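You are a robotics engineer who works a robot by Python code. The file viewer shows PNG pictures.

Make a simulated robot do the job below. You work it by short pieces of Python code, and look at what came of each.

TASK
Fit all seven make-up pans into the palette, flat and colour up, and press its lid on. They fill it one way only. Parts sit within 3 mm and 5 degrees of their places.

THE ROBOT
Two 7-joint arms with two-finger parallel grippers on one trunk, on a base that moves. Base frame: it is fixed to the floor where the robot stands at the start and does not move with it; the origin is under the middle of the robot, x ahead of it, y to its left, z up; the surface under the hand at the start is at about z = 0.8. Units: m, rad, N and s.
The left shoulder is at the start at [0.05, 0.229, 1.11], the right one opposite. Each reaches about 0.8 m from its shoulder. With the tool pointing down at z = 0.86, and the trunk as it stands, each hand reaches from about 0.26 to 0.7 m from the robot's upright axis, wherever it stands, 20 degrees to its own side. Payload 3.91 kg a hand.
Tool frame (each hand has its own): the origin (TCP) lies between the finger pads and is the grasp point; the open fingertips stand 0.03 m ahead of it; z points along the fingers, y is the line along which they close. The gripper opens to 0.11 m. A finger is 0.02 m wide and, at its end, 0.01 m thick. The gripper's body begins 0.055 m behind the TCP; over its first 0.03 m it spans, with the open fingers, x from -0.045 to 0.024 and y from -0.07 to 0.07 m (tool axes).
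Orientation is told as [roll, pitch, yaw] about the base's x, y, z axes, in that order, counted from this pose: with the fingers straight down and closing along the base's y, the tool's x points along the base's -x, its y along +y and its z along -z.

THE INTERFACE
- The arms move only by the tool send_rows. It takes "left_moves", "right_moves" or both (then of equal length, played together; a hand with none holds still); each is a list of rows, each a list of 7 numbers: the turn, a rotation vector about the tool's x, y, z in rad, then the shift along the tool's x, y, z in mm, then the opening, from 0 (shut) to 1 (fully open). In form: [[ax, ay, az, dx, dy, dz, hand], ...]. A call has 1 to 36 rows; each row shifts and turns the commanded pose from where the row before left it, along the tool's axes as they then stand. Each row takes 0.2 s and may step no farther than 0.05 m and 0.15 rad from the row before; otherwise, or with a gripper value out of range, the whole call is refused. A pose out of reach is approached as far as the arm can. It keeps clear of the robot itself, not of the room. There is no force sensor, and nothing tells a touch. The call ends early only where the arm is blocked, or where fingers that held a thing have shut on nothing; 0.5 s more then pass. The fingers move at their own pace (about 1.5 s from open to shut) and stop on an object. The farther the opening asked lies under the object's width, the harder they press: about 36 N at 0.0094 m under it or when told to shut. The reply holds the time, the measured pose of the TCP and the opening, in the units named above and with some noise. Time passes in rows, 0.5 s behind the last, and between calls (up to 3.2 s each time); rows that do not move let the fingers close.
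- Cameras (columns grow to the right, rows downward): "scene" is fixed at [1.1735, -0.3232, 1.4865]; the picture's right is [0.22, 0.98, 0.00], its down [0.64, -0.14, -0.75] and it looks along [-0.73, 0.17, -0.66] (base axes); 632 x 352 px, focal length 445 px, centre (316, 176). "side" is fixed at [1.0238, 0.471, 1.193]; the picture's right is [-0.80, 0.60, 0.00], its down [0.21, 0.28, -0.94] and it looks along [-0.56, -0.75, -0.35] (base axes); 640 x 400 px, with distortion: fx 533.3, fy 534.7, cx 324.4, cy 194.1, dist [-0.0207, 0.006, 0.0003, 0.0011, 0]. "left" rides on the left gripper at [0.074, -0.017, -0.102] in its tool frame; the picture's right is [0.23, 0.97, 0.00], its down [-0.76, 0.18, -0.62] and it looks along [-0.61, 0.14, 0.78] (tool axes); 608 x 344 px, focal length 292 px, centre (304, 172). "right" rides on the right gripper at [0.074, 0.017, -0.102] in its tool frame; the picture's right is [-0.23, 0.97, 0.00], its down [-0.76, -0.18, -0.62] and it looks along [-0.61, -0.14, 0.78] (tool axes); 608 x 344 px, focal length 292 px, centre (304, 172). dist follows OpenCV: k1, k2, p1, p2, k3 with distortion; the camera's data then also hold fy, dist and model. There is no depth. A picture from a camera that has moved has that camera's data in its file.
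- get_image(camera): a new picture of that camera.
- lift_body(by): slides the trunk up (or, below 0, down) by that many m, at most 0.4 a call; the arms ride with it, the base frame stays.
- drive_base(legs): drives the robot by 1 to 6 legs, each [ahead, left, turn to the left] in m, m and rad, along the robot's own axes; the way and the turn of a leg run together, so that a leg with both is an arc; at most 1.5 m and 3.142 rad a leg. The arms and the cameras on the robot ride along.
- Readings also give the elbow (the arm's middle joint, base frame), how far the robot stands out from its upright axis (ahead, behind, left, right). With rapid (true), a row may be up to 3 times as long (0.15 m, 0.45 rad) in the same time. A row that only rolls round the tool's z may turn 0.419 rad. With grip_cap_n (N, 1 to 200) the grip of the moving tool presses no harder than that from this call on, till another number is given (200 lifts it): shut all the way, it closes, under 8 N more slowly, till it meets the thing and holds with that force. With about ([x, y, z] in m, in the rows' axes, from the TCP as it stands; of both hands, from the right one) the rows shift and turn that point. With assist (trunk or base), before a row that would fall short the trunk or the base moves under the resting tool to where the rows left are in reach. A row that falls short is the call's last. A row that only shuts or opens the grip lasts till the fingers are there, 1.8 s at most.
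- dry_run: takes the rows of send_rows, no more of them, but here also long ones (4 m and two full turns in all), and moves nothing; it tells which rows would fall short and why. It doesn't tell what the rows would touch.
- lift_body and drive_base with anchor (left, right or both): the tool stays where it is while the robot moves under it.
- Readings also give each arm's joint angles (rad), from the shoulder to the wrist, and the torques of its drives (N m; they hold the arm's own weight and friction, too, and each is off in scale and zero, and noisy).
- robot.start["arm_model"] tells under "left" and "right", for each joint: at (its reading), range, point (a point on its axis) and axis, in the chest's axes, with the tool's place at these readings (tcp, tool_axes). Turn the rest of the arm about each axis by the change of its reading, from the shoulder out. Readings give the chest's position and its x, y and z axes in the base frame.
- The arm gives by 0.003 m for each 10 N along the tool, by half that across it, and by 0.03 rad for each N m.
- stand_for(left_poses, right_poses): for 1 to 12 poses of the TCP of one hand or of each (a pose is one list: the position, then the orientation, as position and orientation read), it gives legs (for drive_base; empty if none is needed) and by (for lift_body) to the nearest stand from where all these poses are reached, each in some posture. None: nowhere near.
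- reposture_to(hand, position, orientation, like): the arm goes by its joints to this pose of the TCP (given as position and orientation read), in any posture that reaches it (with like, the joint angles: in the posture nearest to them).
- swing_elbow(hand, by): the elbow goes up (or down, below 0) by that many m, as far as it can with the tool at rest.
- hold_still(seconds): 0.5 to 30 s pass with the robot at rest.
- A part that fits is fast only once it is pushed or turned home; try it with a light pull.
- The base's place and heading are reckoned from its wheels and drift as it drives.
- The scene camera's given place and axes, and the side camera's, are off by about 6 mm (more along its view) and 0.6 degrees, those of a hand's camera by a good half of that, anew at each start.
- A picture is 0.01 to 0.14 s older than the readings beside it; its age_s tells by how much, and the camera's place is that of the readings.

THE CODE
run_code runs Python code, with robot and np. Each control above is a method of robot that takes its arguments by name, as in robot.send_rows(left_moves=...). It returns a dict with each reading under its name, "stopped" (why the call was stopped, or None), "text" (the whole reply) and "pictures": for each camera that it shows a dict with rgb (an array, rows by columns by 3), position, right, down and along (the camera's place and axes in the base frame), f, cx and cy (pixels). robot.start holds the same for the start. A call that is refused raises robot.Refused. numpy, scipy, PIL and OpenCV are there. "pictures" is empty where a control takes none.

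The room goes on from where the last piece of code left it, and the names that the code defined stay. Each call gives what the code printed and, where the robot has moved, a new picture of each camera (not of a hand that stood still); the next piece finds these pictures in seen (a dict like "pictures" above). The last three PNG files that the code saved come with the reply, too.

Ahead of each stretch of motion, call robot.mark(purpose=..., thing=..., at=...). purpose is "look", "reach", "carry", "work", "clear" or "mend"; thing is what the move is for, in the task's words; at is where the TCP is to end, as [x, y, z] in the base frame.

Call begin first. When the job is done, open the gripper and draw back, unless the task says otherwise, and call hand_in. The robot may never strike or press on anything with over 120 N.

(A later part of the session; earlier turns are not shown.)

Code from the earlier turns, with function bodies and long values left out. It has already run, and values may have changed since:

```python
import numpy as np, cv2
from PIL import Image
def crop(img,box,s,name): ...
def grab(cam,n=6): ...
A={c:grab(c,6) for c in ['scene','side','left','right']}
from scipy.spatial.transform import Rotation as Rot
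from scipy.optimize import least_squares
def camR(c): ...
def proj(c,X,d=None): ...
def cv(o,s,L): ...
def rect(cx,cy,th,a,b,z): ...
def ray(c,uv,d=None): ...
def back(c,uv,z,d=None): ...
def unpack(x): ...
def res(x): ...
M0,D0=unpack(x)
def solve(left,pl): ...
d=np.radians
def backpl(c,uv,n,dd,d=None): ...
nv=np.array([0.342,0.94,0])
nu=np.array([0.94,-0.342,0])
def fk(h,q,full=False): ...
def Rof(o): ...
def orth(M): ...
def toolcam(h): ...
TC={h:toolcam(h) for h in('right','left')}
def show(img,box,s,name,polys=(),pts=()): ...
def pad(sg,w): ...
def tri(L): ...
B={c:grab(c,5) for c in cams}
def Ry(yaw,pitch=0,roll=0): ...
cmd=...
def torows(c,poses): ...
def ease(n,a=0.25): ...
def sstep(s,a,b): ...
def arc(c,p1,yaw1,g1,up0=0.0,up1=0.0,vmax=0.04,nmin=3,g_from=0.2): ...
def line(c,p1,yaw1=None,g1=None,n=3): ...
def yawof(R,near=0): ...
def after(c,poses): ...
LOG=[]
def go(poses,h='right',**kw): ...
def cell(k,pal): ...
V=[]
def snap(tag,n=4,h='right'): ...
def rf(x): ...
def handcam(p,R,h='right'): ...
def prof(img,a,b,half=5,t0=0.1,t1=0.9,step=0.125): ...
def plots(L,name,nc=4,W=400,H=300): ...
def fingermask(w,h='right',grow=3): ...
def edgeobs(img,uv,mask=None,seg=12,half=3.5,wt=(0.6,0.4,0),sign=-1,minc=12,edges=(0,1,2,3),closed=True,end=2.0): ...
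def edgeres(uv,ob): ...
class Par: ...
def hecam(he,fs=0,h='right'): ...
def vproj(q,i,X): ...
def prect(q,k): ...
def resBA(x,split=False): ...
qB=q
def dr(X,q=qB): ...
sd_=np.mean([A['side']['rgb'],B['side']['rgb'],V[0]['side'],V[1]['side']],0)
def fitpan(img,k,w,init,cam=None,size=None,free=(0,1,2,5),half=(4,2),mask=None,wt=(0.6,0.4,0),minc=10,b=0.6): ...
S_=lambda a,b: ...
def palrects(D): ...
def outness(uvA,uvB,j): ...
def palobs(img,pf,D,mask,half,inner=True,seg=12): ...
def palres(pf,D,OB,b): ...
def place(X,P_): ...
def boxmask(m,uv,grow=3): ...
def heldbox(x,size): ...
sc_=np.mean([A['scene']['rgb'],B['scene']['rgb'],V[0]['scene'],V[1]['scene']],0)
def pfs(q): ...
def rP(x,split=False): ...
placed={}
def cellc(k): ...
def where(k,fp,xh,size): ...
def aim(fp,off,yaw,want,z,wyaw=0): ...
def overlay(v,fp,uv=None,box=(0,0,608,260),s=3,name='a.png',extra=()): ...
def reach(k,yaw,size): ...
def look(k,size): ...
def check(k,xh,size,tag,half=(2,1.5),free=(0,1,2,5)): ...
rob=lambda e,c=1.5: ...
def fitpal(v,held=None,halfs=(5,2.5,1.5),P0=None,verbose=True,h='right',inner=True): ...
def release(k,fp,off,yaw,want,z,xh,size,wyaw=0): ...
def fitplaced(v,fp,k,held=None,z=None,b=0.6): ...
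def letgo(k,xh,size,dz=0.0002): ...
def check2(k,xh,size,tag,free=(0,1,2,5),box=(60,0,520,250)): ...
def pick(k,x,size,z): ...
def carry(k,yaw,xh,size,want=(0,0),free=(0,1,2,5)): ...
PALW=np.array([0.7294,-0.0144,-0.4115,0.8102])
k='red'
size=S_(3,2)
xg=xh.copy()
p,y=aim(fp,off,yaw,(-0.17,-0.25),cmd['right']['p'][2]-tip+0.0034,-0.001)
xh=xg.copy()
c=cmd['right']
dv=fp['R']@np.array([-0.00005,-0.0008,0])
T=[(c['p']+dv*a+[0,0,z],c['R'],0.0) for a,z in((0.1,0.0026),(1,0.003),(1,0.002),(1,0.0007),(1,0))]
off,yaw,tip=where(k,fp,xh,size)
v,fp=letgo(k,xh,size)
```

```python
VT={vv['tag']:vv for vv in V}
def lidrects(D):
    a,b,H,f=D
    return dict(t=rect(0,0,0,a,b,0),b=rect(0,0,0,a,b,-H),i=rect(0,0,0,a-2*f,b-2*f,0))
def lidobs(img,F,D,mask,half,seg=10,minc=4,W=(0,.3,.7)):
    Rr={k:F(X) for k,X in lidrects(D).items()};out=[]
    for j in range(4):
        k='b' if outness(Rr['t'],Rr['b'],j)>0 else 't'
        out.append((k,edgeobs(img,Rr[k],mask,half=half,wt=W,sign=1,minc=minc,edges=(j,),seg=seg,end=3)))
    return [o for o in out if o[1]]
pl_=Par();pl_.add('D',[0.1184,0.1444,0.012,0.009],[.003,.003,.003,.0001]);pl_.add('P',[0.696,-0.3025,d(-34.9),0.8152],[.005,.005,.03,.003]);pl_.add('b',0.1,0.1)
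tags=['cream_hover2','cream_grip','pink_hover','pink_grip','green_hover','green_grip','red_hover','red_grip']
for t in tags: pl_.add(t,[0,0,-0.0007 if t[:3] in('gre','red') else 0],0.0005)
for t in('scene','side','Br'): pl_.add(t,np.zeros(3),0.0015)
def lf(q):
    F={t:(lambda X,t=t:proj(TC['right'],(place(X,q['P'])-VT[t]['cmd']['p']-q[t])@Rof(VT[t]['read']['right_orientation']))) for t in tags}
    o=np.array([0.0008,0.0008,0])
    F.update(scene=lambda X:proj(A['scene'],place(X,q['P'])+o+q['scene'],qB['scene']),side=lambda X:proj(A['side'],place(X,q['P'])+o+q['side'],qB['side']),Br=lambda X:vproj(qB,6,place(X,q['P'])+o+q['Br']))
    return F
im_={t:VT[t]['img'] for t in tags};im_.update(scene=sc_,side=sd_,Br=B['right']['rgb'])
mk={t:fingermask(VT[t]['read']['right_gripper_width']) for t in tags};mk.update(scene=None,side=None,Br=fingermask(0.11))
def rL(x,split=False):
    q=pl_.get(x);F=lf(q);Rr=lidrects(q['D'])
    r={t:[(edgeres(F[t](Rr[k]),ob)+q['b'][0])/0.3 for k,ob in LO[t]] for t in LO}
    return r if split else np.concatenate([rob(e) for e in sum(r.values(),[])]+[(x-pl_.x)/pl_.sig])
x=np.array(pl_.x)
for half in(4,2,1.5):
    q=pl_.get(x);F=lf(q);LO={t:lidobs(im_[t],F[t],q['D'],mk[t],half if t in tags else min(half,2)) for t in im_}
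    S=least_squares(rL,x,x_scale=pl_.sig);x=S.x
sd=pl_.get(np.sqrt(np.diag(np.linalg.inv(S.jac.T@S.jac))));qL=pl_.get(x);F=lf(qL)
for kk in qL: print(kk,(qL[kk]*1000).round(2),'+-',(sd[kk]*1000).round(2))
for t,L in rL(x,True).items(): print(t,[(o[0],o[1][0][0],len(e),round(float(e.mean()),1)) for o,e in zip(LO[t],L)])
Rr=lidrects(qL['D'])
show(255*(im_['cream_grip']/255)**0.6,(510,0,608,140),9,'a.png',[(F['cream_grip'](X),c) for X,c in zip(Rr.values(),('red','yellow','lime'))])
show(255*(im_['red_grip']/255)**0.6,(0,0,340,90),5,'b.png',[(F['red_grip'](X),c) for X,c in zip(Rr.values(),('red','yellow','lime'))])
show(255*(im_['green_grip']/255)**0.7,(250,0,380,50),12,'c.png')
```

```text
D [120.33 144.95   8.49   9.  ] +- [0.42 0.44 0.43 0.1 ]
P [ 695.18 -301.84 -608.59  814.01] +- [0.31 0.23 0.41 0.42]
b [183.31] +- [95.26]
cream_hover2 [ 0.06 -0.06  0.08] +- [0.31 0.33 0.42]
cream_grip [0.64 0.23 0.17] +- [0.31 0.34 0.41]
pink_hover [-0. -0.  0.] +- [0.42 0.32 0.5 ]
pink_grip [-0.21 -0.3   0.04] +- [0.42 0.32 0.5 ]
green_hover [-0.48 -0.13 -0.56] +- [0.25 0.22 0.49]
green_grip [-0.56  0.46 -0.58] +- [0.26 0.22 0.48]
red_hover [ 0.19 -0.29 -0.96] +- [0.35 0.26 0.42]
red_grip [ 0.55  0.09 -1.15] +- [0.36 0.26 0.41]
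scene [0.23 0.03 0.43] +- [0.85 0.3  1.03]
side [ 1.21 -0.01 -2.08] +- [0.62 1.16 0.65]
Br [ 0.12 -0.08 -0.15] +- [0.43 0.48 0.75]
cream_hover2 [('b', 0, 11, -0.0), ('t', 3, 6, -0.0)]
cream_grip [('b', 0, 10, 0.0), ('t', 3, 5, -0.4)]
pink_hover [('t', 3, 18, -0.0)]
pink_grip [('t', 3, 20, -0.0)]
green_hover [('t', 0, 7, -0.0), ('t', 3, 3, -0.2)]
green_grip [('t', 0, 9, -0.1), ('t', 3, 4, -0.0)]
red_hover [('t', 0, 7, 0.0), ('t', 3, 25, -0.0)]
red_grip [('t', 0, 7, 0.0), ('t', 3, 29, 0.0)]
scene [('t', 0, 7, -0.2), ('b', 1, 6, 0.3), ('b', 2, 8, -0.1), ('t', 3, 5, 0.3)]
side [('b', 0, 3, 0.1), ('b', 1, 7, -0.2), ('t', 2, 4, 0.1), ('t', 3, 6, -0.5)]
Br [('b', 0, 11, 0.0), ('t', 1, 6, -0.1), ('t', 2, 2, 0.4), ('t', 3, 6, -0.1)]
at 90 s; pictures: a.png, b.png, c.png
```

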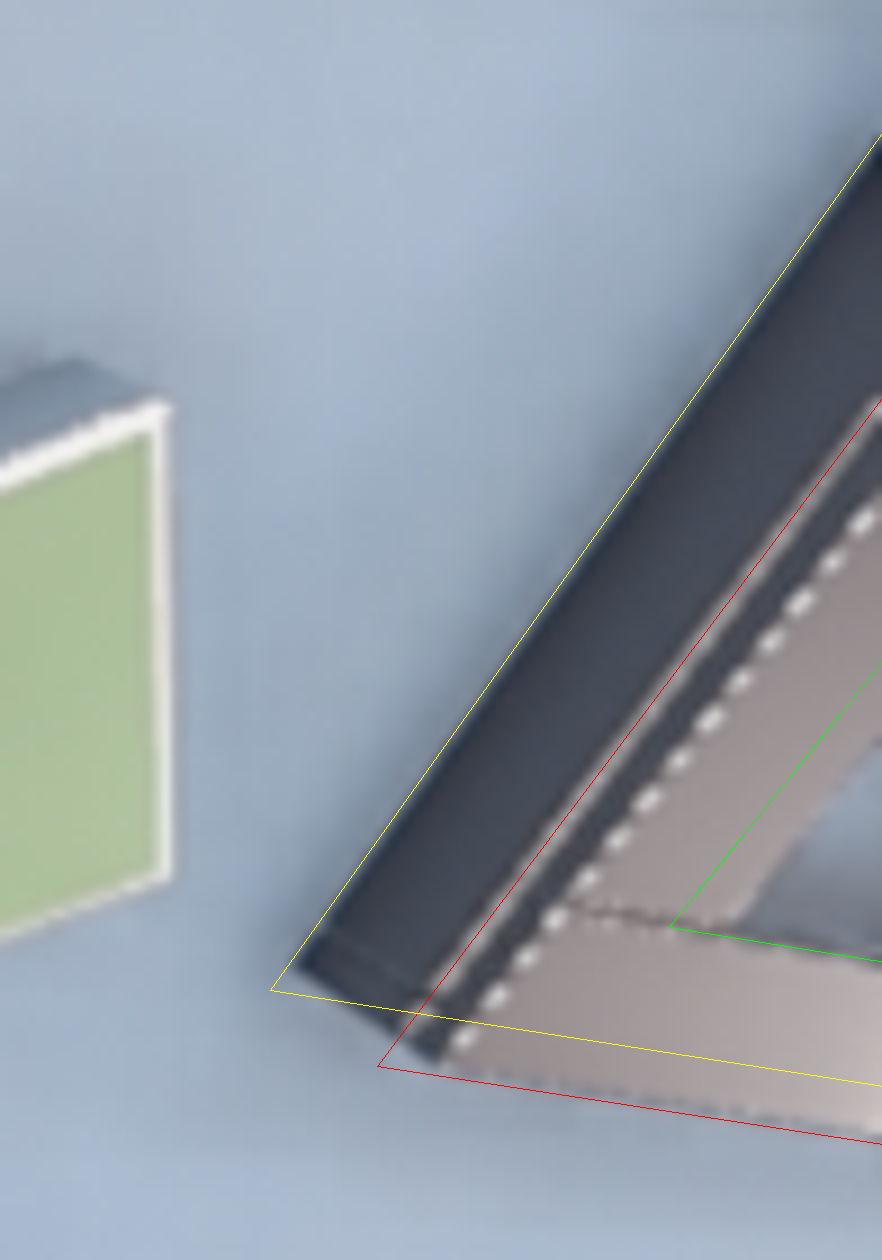

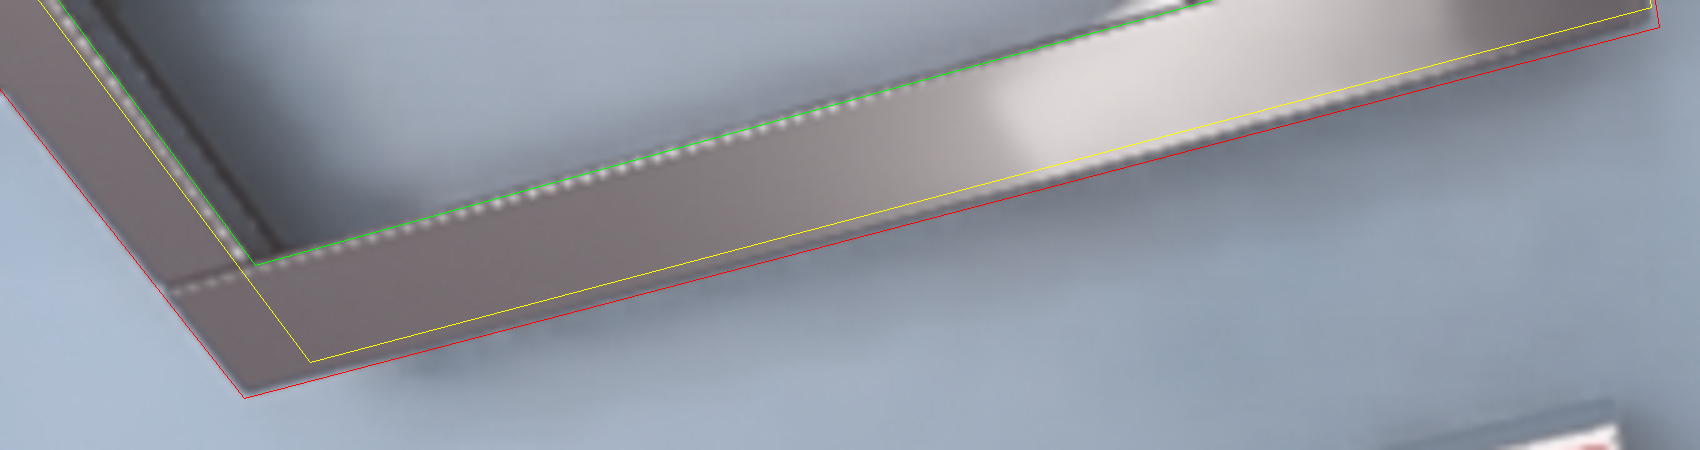

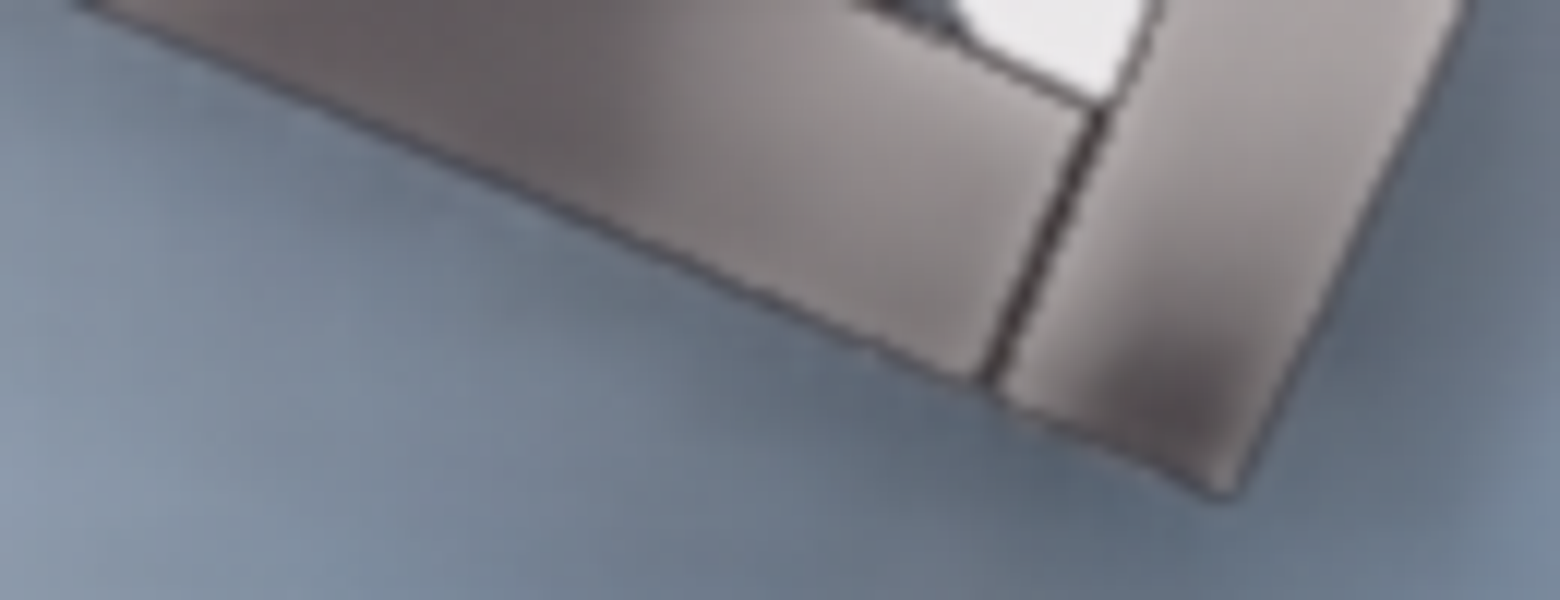

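```python
show(255*(VT['brown_hover']['img']/255)**0.6,(0,190,260,344),5,'a.png')
show(255*(VT['purple_hover']['img']/255)**0.6,(0,190,420,344),4,'b.png')
im1=show(255*(V[-1]['side']/255)**0.7,(440,100,640,400),3,None);im2=show(255*(VT['red_hover']['scene']/255)**0.7,(280,0,480,200),4,None)
im=Image.new('RGB',(1400,900));im.paste(im1,(0,0));im.paste(im2,(600,0));im.save('c.png')
for h,c,rd in LOG[::6]: print(c['p'].round(3),rd['stands out'],rd['robot x, y, heading'])
print(LOG[-1][2]['text'])
```

```text
[ 0.482 -0.349  0.872] [0.461, 0.295, 0.362, 0.596] [0.1209, 0.1308, 0.215]
[ 0.55  -0.357  0.851] [0.461, 0.295, 0.362, 0.619] [0.1209, 0.1308, 0.215]
[ 0.572 -0.3    0.838] [0.461, 0.295, 0.362, 0.59] [0.1209, 0.1307, 0.215]
[ 0.714 -0.001  0.85 ] [0.624, 0.295, 0.362, 0.465] [0.1209, 0.1308, 0.215]
[ 0.753 -0.06   0.848] [0.649, 0.295, 0.362, 0.473] [0.1209, 0.1308, 0.215]
[0.766 0.006 0.844] [0.686, 0.295, 0.362, 0.427] [0.1209, 0.1308, 0.215]
[ 0.734 -0.038  0.844] [0.644, 0.295, 0.362, 0.481] [0.1209, 0.1307, 0.215]
t: 89.8
left_position: [0.5222, 0.2494, 1.1326]
left_orientation: [0.0, 0.0, 0.216]
left_gripper_width: 0.1102
left_joint angles: [1.983, 0.295, -1.417, 1.527, -1.175, 1.847, -1.824]
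left_joint torques: [9.14, 0.05, 7.46, -2.22, 0.1, -0.4, -0.21]
left_elbow: [0.3744, 0.495, 1.2326]
right_position: [0.7344, -0.0386, 0.8444]
right_orientation: [0.002, 0.001, -1.982]
right_gripper_width: 0.0319
right_joint angles: [1.138, 0.679, -1.058, 1.227, -1.963, 1.662, -0.501]
right_joint torques: [15.01, 1.74, 5.86, 1.99, -0.05, 0.05, 0.0]
right_elbow: [0.4835, -0.2079, 1.0138]
right joints allow a turn about the tool's z of: [3.84, -2.443]
trunk travel left (down, up): [-0.33, 0.173]
robot x, y, heading: [0.1209, 0.1307, 0.215]
stands out: [0.644, 0.295, 0.362, 0.481]
chest position: [0.1212, 0.135, 1.1097]
chest axes: [[0.9769, 0.2137, 0.0], [-0.2137, 0.9769, 0.0], [0.0, 0.0, 1.0]]
at 90 s; pictures: a.png, b.png, c.png
```

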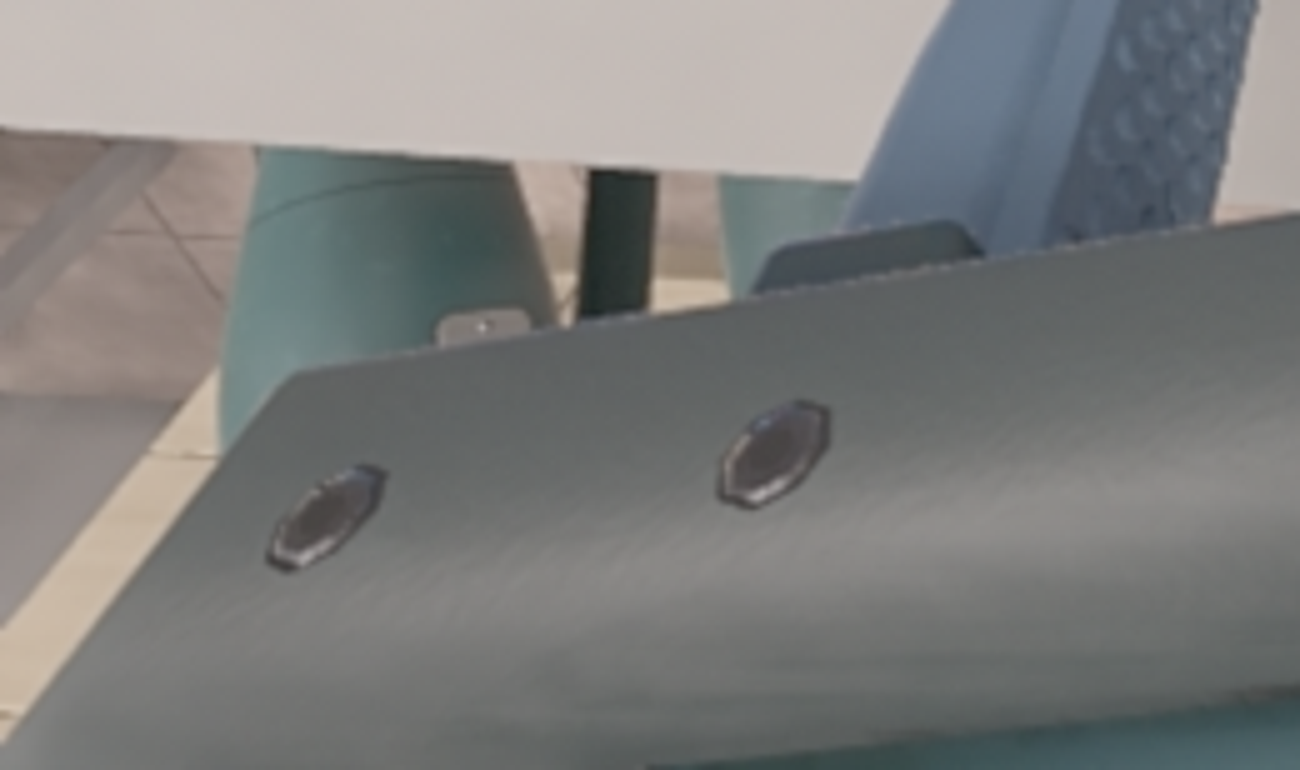

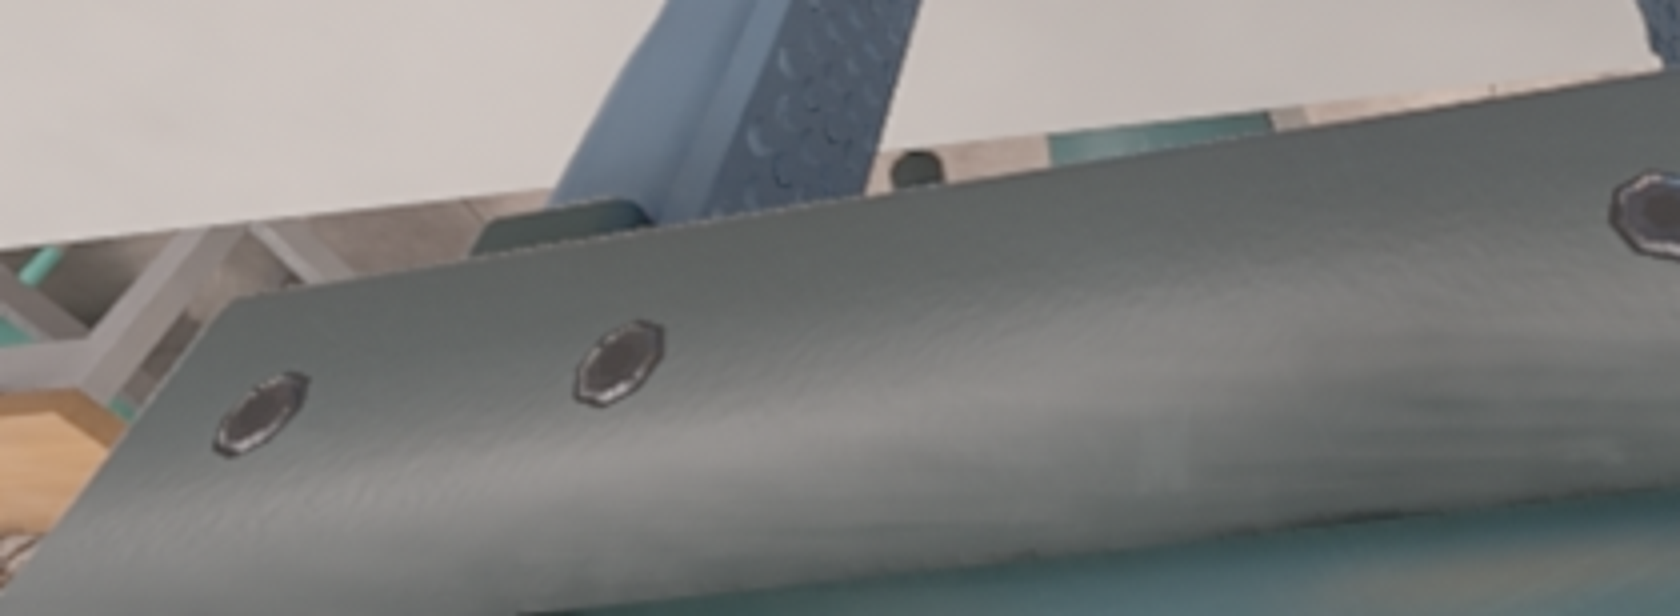

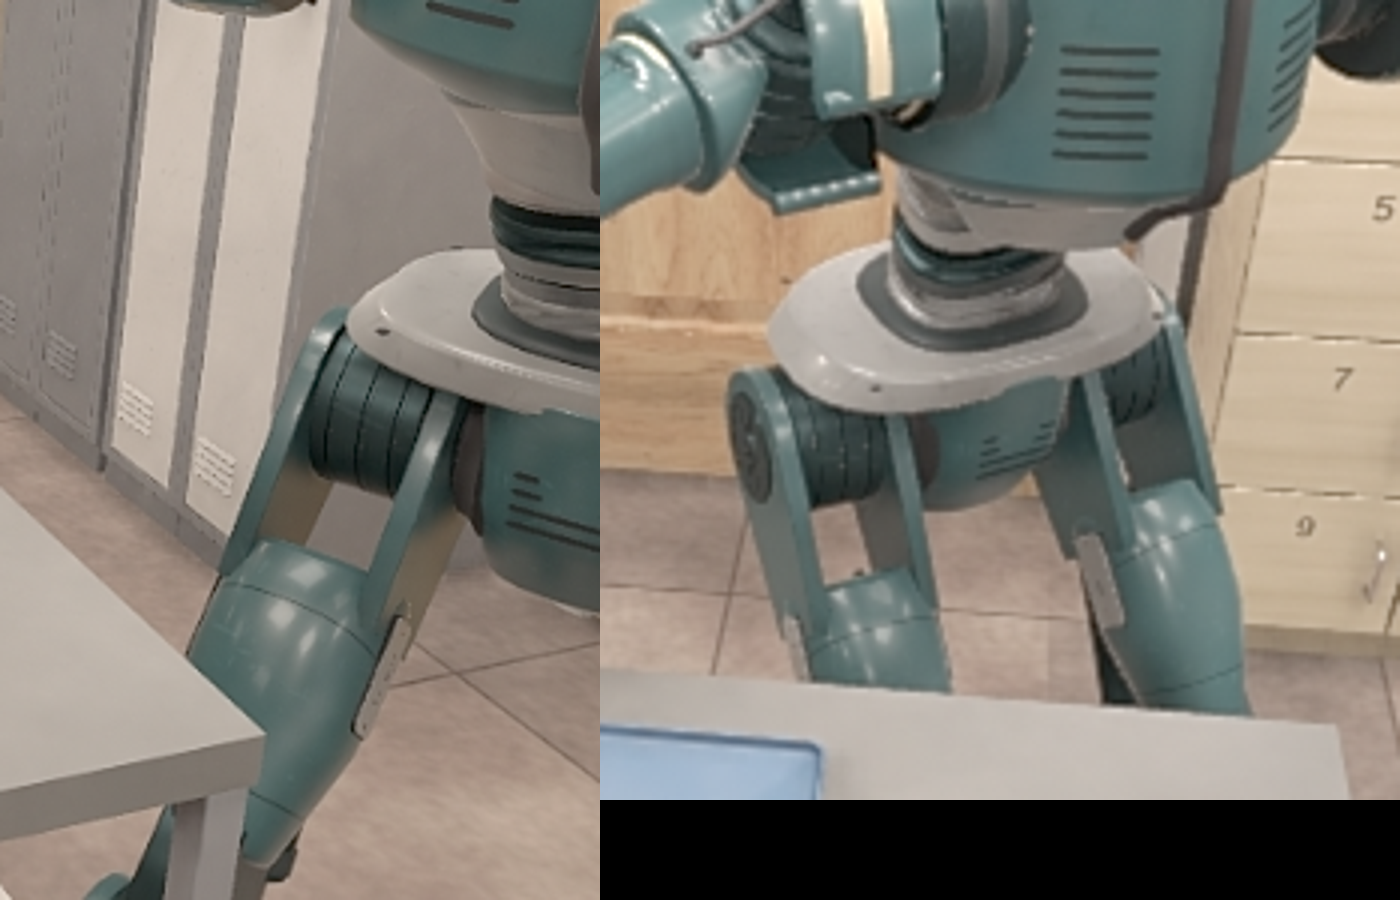

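```python
hd=0.215;fw=np.array([np.cos(hd),np.sin(hd),0]);lf_=np.array([-np.sin(hd),np.cos(hd),0]);b0=np.array([0.1205,0.133,0])
for yb in(-0.17,-0.19):
    X=backpl(A['side'],[(475,392),(467,400)],lf_,b0@lf_+yb,qB['side']);print('R',yb,np.c_[(X-b0)@fw,X[:,2]].round(3).tolist())
for yb in(0.08,0.10): print('L',yb,backpl(A['side'],[(576,390),(566,400)],[0,1,0],yb,qB['side']).round(3).tolist())
LID=np.array([0.6955,-0.3018,-0.6086,0.8148]);LA,LB,LH=0.1184,0.1444,0.0115
ALPHA=d(12);WOP=0.060;USH=-0.012
def handpose(h,P_,gap,zc,alpha=ALPHA,ush=USH):
    """P_: lid centre x,y,yaw; gap: from the lid's end face to the fingertips' inner edge; zc: height of that edge"""
    s=-1 if h=='right' else 1
    u=np.array([np.cos(P_[2]),np.sin(P_[2]),0]);vv=np.array([-np.sin(P_[2]),np.cos(P_[2]),0]);Z=np.array([0,0,1.]);inn=-s*vv
    tz=-Z*np.cos(alpha)+inn*np.sin(alpha);tx=inn*np.cos(alpha)+Z*np.sin(alpha);R=np.stack([tx,np.cross(tz,tx),tz],1)
    e=np.array([P_[0],P_[1],zc])+s*vv*(LB/2+gap)+u*ush
    return e-R@np.array([0.010,0,0.031]),R
def wrist(p,R): return p-R[:,2]*0.19
W_={h:[wrist(*handpose(h,P_,g,z)) for P_ in(LID,PALW) for g,z in((0,0.81),(0.01,0.84))] for h in('right','left')}
for nk in(0.34,0.36,0.38):
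    best=None
    for hh in np.arange(-15,16,2.5):
        nb=nk-(0.2*np.cos(d(hh))+0.19*abs(np.sin(d(hh))))
        for vb in np.arange(-0.15,0.2,0.005):
            b=nb*nu+vb*nv+[0,0,1.11];Rb=Rot.from_euler('z',d(hh-20)).as_matrix()
            ds=[np.linalg.norm(w-b-Rb@[0.05,0.229*s,0]) for h,s in(('right',-1),('left',1)) for w in W_[h]]
            if best is None or max(ds)<best[0]: best=(max(ds),hh,nb,vb,np.round(ds,3))
    print(nk,best)
```

```text
R -0.17 [[0.183, 0.52], [0.215, 0.523]]
R -0.19 [[0.133, 0.476], [0.167, 0.479]]
L 0.08 [[0.103, 0.08, 0.454], [0.138, 0.08, 0.448]]
L 0.1 [[0.151, 0.1, 0.493], [0.184, 0.1, 0.487]]
0.34 (np.float64(0.6078437672849106), np.float64(0.0), np.float64(0.14), np.float64(-0.01999999999999988), array([0.536, 0.528, 0.605, 0.595, 0.608, 0.605, 0.527, 0.527]))
0.36 (np.float64(0.5894426755674992), np.float64(0.0), np.float64(0.15999999999999998), np.float64(-0.01999999999999988), array([0.516, 0.508, 0.589, 0.579, 0.589, 0.585, 0.508, 0.508]))
0.38 (np.float64(0.5708479282645225), np.float64(0.0), np.float64(0.18), np.float64(-0.014999999999999875), array([0.496, 0.488, 0.571, 0.56 , 0.57 , 0.567, 0.488, 0.487]))
at 90 s; pictures: none, as the robot has not moved
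```

```python
from math import comb
def arcR(c,p1,R1,g1,n,up0=0.0,up1=0.0,r0=0.1):
    p0=c['p'];Z=np.array([0,0,1.]);C=[p0,p0+Z*up0*.5,p0+Z*up0,p1+Z*up1,p1+Z*up1*.5,p1]
    if up0==0: C[1]=p0+(C[3]-p0)*0.25;C[2]=p0+(C[3]-p0)*0.6
    if up0==0 and up1==0: C=[p0+(p1-p0)*i/5 for i in range(6)]
    rv=Rot.from_matrix(c['R'].T@R1).as_rotvec()
    return [(sum(comb(5,i)*s**i*(1-s)**(5-i)*C[i] for i in range(6)),c['R']@Rot.from_rotvec(rv*sstep(s,r0 if up0 else 0,0.97)).as_matrix(),c['g']+(g1-c['g'])*sstep(s,0.2 if up0 else 0,0.8)) for s in ease(n,0.15 if n>6 else 0.35)]
def go2(TR,TL,**kw):
    r=robot.send_rows(right_moves=torows(cmd['right'],TR),left_moves=torows(cmd['left'],TL),**kw)
    cmd['right']=after(cmd['right'],TR);cmd['left']=after(cmd['left'],TL)
    LOG.append(('both',{h:dict(cmd[h]) for h in cmd},{k:v for k,v in r.items() if k!='pictures'}))
    report(r);return r
def report(r):
    print('t',r['t'],'stopped',r['stopped'],'chest',r['chest position'],r['robot x, y, heading'])
    for h in('right','left'):
        c=cmd[h];print(h,'cmd',c['p'].round(4),'err mm',((np.array(r[h+'_position'])-c['p'])*1000).round(1),'rot mrad',(Rot.from_matrix(Rof(r[h+'_orientation'])@c['R'].T).as_rotvec()*1000).round(1),'w',r[h+'_gripper_width'],'\n   q',r[h+'_joint angles'],'tau',r[h+'_joint torques'])
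b1=0.175*nu-0.017*nv;h1=d(-20)
Rz=lambda a:Rot.from_euler('z',a).as_matrix()
pR,RR=handpose('right',LID,0.012,0.845)
pL,RL=handpose('left',LID,0.025,0.865)
pL0=Rz(hd-h1)@(pL-b1)+b0;RL0=Rz(hd-h1)@RL
print(pR,pL,pL0,b1)
TR=arcR(cmd['right'],pR,RR,WOP/0.11,18,0.05,0.015);TL=arcR(cmd['left'],pL0,RL0,WOP/0.11,18)
for h,T in(('right',TR),('left',TL)):
    rr=np.array(torows(cmd[h],T));print(np.linalg.norm(rr[:,:3],axis=1).max(),np.linalg.norm(rr[:,3:6],axis=1).max())
print(robot.dry_run(right_moves=torows(cmd['right'],TR),left_moves=torows(cmd['left'],TL))['text'])
```

```text
[ 0.6282387  -0.37733441  0.87324346] [ 0.75050288 -0.20187849  0.89324346] [0.68802645 0.34287894 0.89324346] [ 0.158686 -0.07583   0.      ]
0.026990614753355683 43.09316296020203
0.11159534285533848 20.000912082140506
every row is in reach
at 90 s; pictures: scene, side
```

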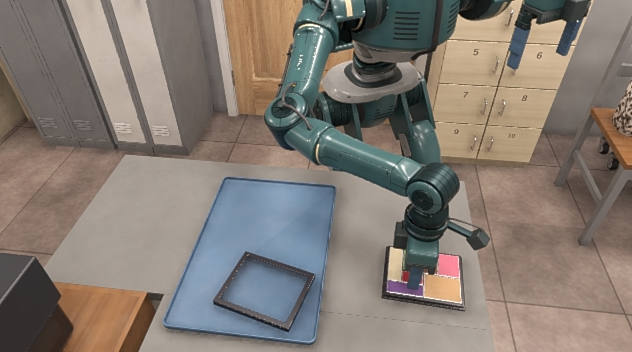

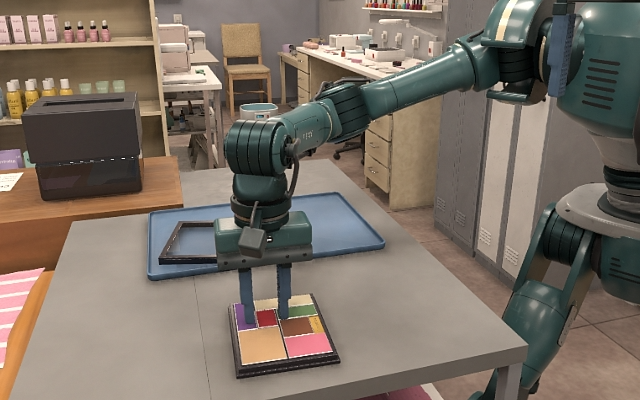

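```python
USH=0.0
pR,RR=handpose('right',LID,0.008,0.838,ush=0)
pL,RL=handpose('left',LID,0.030,0.860,ush=-0.008)
pL0=Rz(hd-h1)@(pL-b1)+b0;RL0=Rz(hd-h1)@RL
TR=arcR(cmd['right'],pR,RR,WOP/0.11,18,0.05,0.015);TL=arcR(cmd['left'],pL0,RL0,0.0,18)
t=robot.dry_run(right_moves=torows(cmd['right'],TR),left_moves=torows(cmd['left'],TL))['text'];print(t)
assert 'every row' in t
robot.mark(purpose="reach",thing="lid",at=[float(a) for a in pR])
r=go2(TR,TL)
def snap2(tag,n=4):
    s=dict(tag=tag,read=LOG[-1][2],side=grab('side',3)['rgb'],scene=grab('scene',3)['rgb'])
    for h in('right','left'): s[h]=dict(img=grab(h,n)['rgb'],cmd=dict(cmd[h]),read=LOG[-1][2])
    V2.append(s);return s
V2=[];s2=snap2('pre')
show(s2['side'],(215,280,355,385),9,'a.png')
show(s2['scene'],(370,230,480,325),9,'b.png')
```

```text
every row is in reach
t 93.9 stopped None chest [0.1204, 0.133, 1.1106] [0.1209, 0.1307, 0.215]
right cmd [ 0.6404 -0.3809  0.8662] err mm [-0.3 -0.6 -0.4] rot mrad [-4.2  1.7  7.2] w 0.0601 
   q [0.773, 1.482, -0.881, 1.216, -1.414, 1.346, -1.07] tau [7.47, 9.69, 6.38, 0.01, 0.14, 0.0, 0.02]
left cmd [0.6922 0.3477 0.8882] err mm [0.4 0.3 0.5] rot mrad [-0.4  3.9 -2.1] w 0.0 
   q [1.567, 0.222, -1.721, 0.827, -1.269, 1.393, -1.262] tau [12.93, -0.36, 5.9, -0.43, 0.11, -0.54, -0.19]
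at 94 s; pictures: scene, right, left, side, a.png, b.png
```

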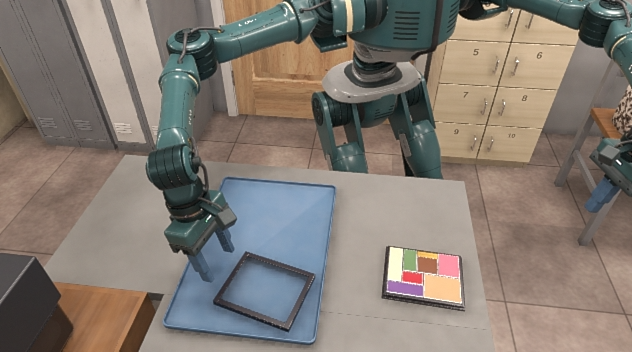

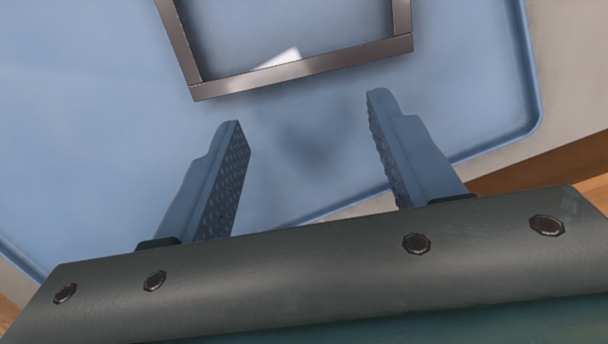

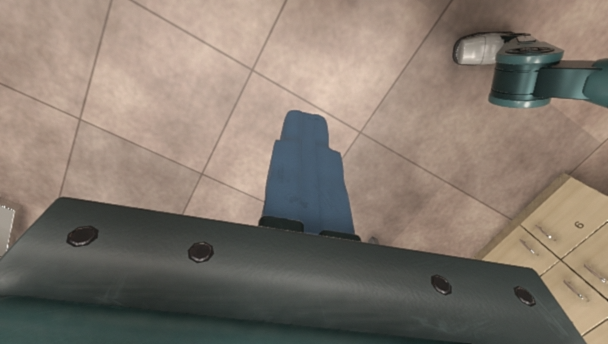

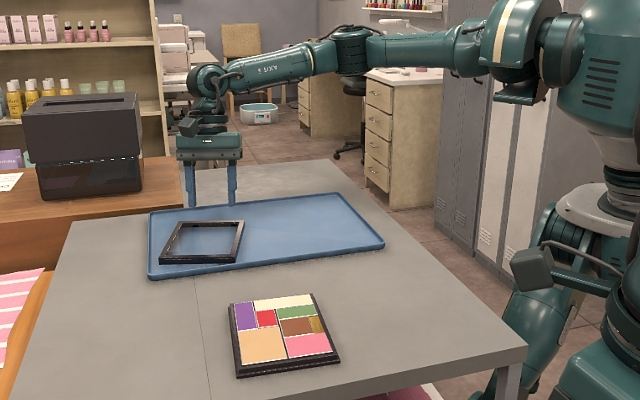

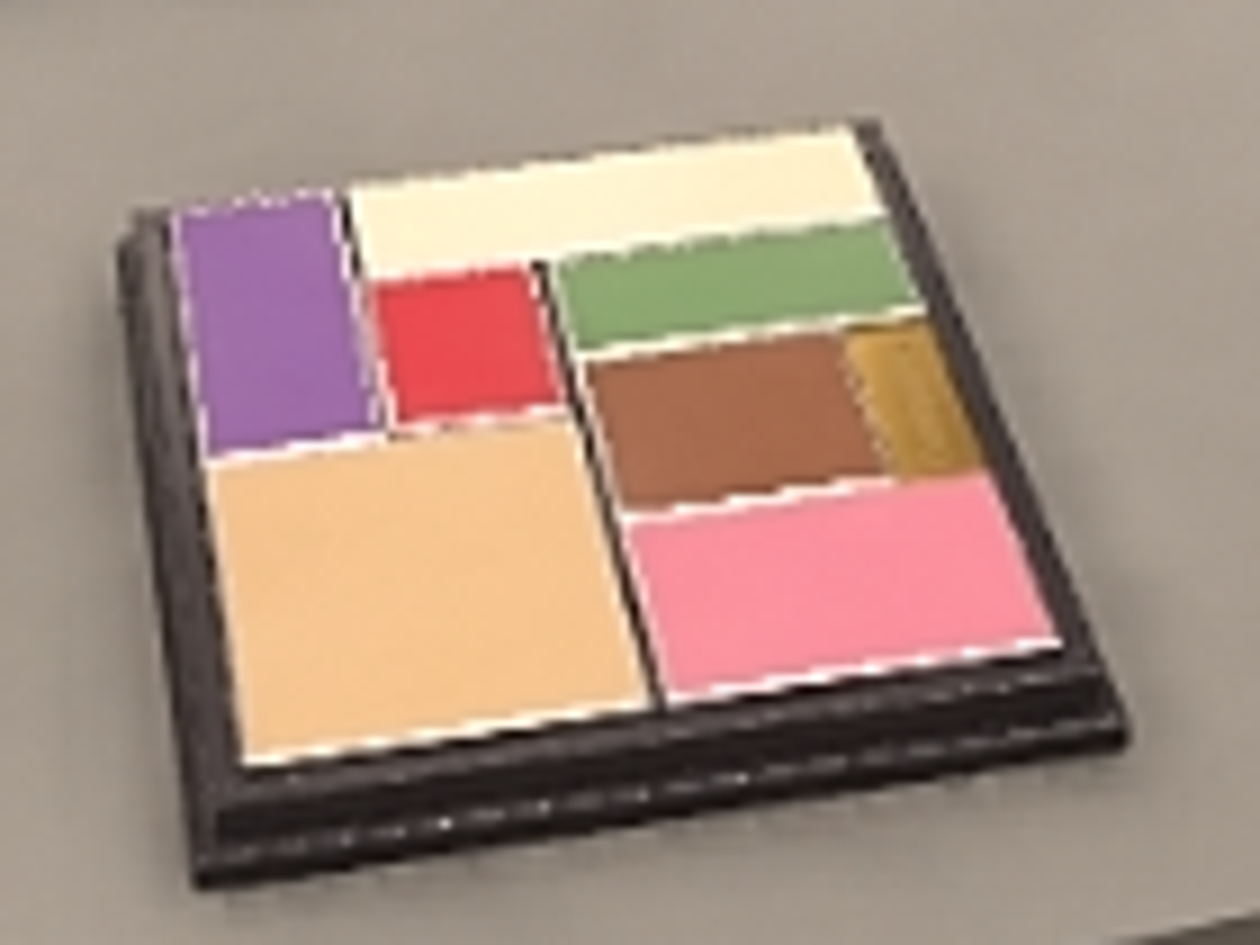

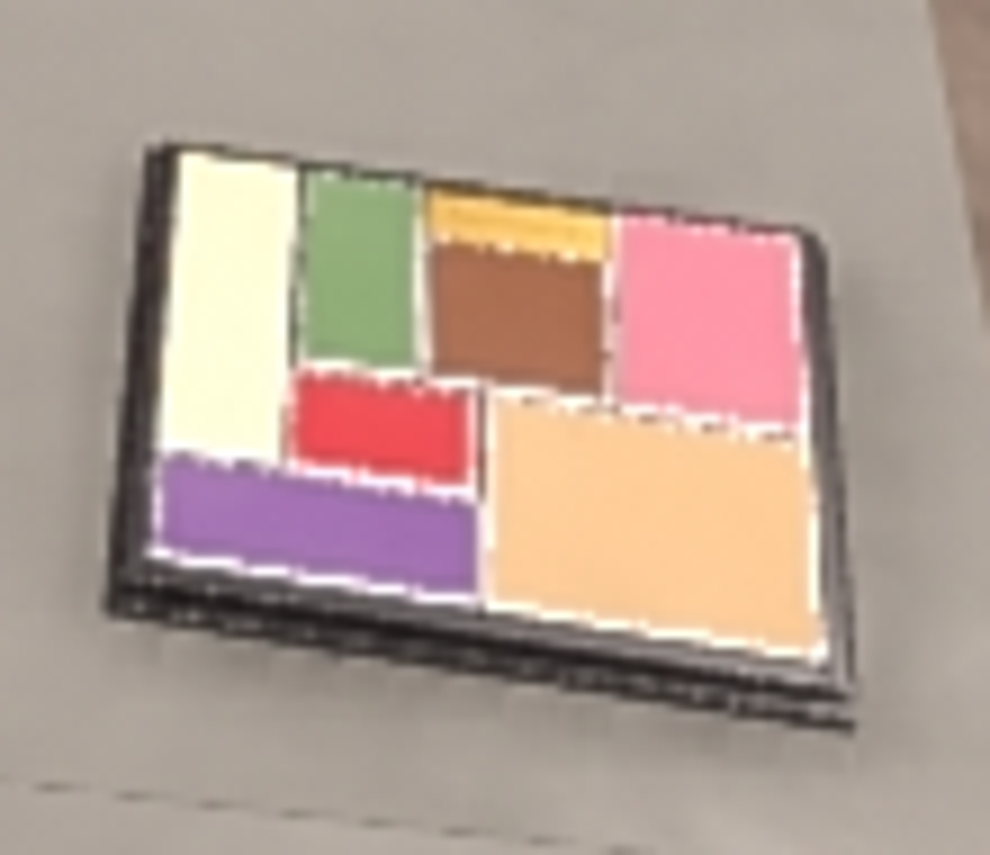

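```python
c=seen['left']
for z in(0.0,0.03,0.05):
    X=back(c,[(453,50)],z);print('toe',z,((X-b0)@np.c_[fw,lf_]).round(3))
for yb in(0.1,0.14,0.18):
    X=backpl(c,[(488,97),(494,60)],lf_,b0@lf_+yb);print('knee',yb,np.c_[(X-b0)@fw,X[:,2]].round(3).tolist())
# shelves: edge lines seen from two stands of the hand cameras
def edgeray(cam,uv,dd):
    p,vv=ray(cam,uv,dd);return p@nu,p[2],(vv@nu/-vv[:,2])
print(edgeray(A['left'],[(355,50),(343,25),(333,6),(300,15)],qB['left']))
print(edgeray(A['right'],[(605,16),(530,3)],D0['right']))
phi=h1-hd;dl=Rz(-(hd+phi/2))@(b1-np.array([0.1209,0.1307,0]))/np.sinc(phi/2/np.pi);print(dl,phi)
for s in np.linspace(0,1,6):
    b=np.array([0.1209,0.1307,0])+Rz(hd+phi*s/2)@dl*s*np.sinc(phi*s/2/np.pi)
    print(round(s,1),[round(float((b+Rz(hd+phi*s)@[0.19,y,0])@nu),3) for y in(-0.18,0.18)],(b+Rz(phi*s)@(pL0-b0)).round(3))
```

```text
toe 0.0 [[0.072 0.13 ]]
toe 0.03 [[0.088 0.127]]
toe 0.05 [[0.099 0.125]]
knee 0.1 [[0.427, 0.743], [0.268, 0.504]]
knee 0.14 [[0.319, 0.586], [0.064, 0.204]]
knee 0.18 [[0.211, 0.43], [-0.139, -0.097]]
(np.float64(0.31894976663853714), np.float64(1.2290654838474961), array([0.14435848, 0.10682784, 0.08211182, 0.15711922]))
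(np.float64(0.3693770452207937), np.float64(1.145804176575282), array([0.07332618, 0.06707827]))
[ 0.05222468 -0.20625869  0.        ] -0.5640658503988659
0.0 [0.326, 0.133] [0.693 0.345 0.888]
0.2 [0.348, 0.191] [0.73  0.241 0.888]
0.4 [0.363, 0.243] [0.755 0.132 0.888]
0.6 [0.371, 0.29] [0.768 0.022 0.888]
0.8 [0.371, 0.331] [ 0.769 -0.089  0.888]
1.0 [0.365, 0.365] [ 0.757 -0.2    0.888]
at 94 s; pictures: none, as the robot has not moved
```

```python
b1=0.170*nu-0.017*nv
dl=Rz(-(hd+phi/2))@(b1-np.array([0.1209,0.1307,0]))/np.sinc(phi/2/np.pi)
robot.mark(purpose="reach",thing="lid",at=[float(a) for a in pL])
r=robot.drive_base(legs=[[float(dl[0]),float(dl[1]),float(phi)]],anchor='right')
print(r['text']);rD2=r
LOG.append(('both',None,{k:v for k,v in r.items() if k!='pictures'}))
report(r)
```

```text
t: 98.3
left_position: [0.7464, 0.1721, 0.8884]
left_orientation: [0.003, 0.209, 1.336]
left_gripper_width: 0.0
left_joint angles: [1.567, 0.223, -1.721, 0.829, -1.271, 1.393, -1.262]
left_joint torques: [12.41, -1.24, 5.94, -0.79, 0.35, -0.52, -0.2]
left_elbow: [0.4924, 0.3556, 1.1066]
right_position: [0.6404, -0.3801, 0.8648]
right_orientation: [0.001, 0.209, -2.182]
right_gripper_width: 0.0601
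right_joint angles: [0.92, 1.197, -0.874, 1.408, -1.655, 1.466, -0.81]
right_joint torques: [10.58, 6.65, 6.62, 1.22, 0.1, -0.1, -0.01]
right_elbow: [0.3196, -0.4386, 1.0415]
trunk travel left (down, up): [-0.33, 0.173]
robot x, y, heading: [0.145, 0.0728, 0.024]
stands out: [0.669, 0.295, 0.345, 0.574]
chest position: [0.1449, 0.0684, 1.1107]
chest axes: [[0.9996, 0.0281, 0.0], [-0.0281, 0.9996, 0.0], [0.0, 0.0, 1.0]]
stopped in leg 1: the robot was blocked (the scanner: something stands in the base's way); the commanded pose is now the measured one
t 98.3 stopped stopped in leg 1: the robot was blocked (the scanner: something stands in the base's way); the commanded pose is now the measured one chest [0.1449, 0.0684, 1.1107] [0.145, 0.0728, 0.024]
right cmd [ 0.6404 -0.3809  0.8662] err mm [ 0.   0.8 -1.4] rot mrad [-0.9 -0.6 -2.8] w 0.0601 
   q [0.92, 1.197, -0.874, 1.408, -1.655, 1.466, -0.81] tau [10.58, 6.65, 6.62, 1.22, 0.1, -0.1, -0.01]
left cmd [0.6922 0.3477 0.8882] err mm [  54.2 -175.6    0.2] rot mrad [   0.8    2.8 -190.9] w 0.0 
   q [1.567, 0.223, -1.721, 0.829, -1.271, 1.393, -1.262] tau [12.41, -1.24, 5.94, -0.79, 0.35, -0.52, -0.2]
at 98 s; pictures: scene, left, side
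```

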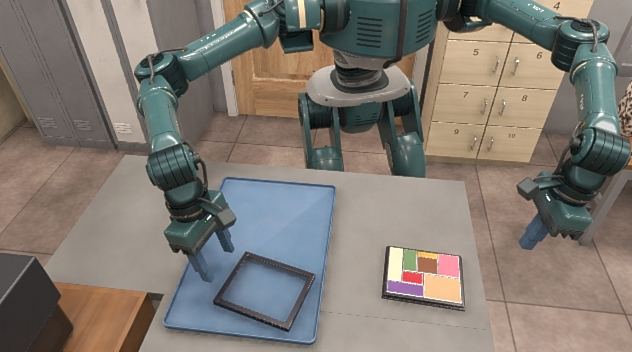

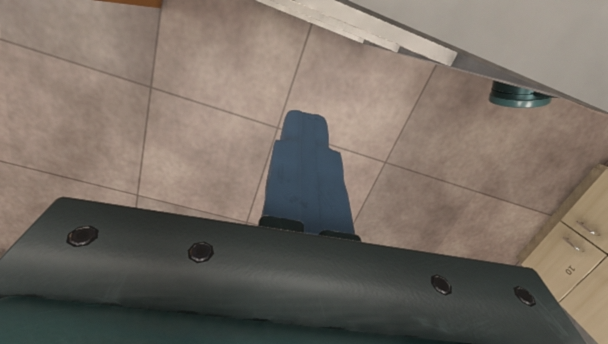

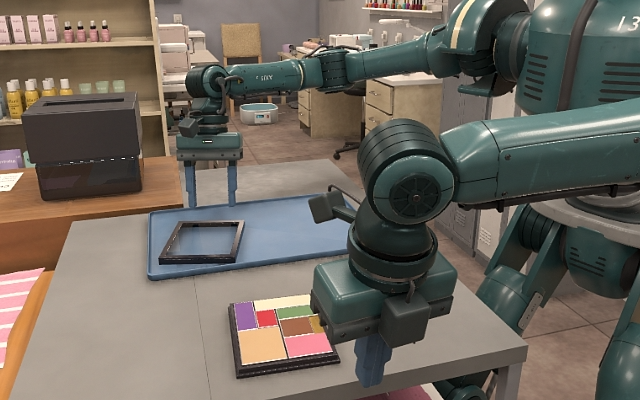

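```python
bn=np.array([0.145,0.0715,0]);hn=0.026;phi=h1-hn
l1=np.array([-0.02,-0.05,0]);bm=bn+Rz(hn+phi/2)@l1*np.sinc(phi/2/np.pi)
b1=0.163*nu-0.019*nv;l2=Rz(-h1)@(b1-bm);print(bm@nu,l2)
robot.mark(purpose="reach",thing="lid",at=[float(a) for a in pL])
r=robot.drive_base(legs=[[-0.02,-0.05,float(phi)],[float(l2[0]),float(l2[1]),0.0]],anchor='right')
print(r['text']);rD2=r
LOG.append(('both',None,{k:v for k,v in r.items() if k!='pictures'}))
print(np.array(r['chest position'])@nu,np.array(r['chest position'])@nv)
```

```text
0.10157045346325341 [ 0.06151446 -0.08322325  0.        ]
t: 104.1
left_position: [0.7204, -0.1122, 0.8895]
left_orientation: [0.001, 0.211, 0.968]
left_gripper_width: 0.0
left_joint angles: [1.567, 0.223, -1.721, 0.829, -1.271, 1.393, -1.262]
left_joint torques: [12.3, -0.89, 6.57, -0.81, 0.39, -0.43, -0.19]
left_elbow: [0.5505, 0.1483, 1.1077]
right_position: [0.6431, -0.3779, 0.8656]
right_orientation: [-0.001, 0.208, -2.18]
right_gripper_width: 0.0601
right_joint angles: [1.25, 0.401, -1.066, 0.935, -1.873, 1.548, -0.866]
right_joint torques: [16.89, 0.51, 5.15, 2.45, 0.12, -0.09, 0.0]
right_elbow: [0.3198, -0.4194, 1.0269]
trunk travel left (down, up): [-0.33, 0.173]
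robot x, y, heading: [0.119, 0.0066, -0.342]
stands out: [0.677, 0.295, 0.345, 0.406]
chest position: [0.1221, 0.0067, 1.1105]
chest axes: [[0.9419, -0.3358, 0.0], [0.3358, 0.9419, 0.0], [0.0, 0.0, 1.0]]
stopped in leg 2: the robot was blocked (the scanner: something stands in the base's way); the commanded pose is now the measured one
0.11248259999999999 0.0480562
at 104 s; pictures: scene, left, side
```

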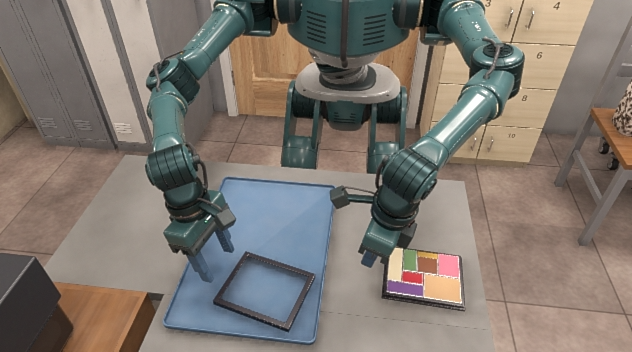

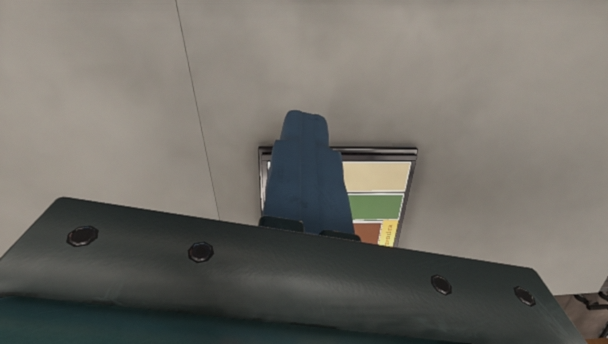

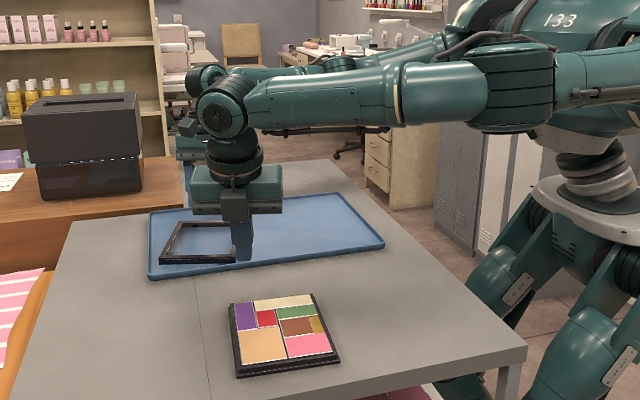

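```python
for h in('right','left'):
    R_=Rof(rD2[h+'_orientation']);cmd[h].update(p=np.array(rD2[h+'_position']),R=R_,yaw=yawof(R_,cmd[h]['yaw']))
s2=snap2('stand2')
g=255*(B['left']['rgb']/255)**0.55;g0=255*(A['left']['rgb']/255)**0.55
im=Image.new('RGB',(1800,720))
im.paste(show(g0,(150,75,200,135),12,None),(0,0));im.paste(show(g,(390,125,440,185),12,None),(600,0));im.paste(show(255*(V2[0]['left']['img']/255)**0.55,(280,100,330,160),12,None),(1200,0));im.save('a.png')
show(s2['right']['img'],(100,0,560,240),4,'b.png')
for h in('right','left'):
    P_,R_=fk(h,rD2[h+'_joint angles']);Rc=np.array(rD2['chest axes']).T;print(h,Rc@P_+rD2['chest position'],cmd[h]['p'],Rot.from_matrix(Rc@R_@cmd[h]['R'].T).as_rotvec())
```

```text
right [ 0.64292614 -0.37743793  0.86583862] [ 0.6431 -0.3779  0.8656] [-0.00087487  0.00033632  0.00147825]
left [ 0.72000853 -0.11275525  0.88838702] [ 0.7204 -0.1122  0.8895] [ 0.00304947 -0.00069394 -0.00241374]
at 104 s; pictures: a.png, b.png
```

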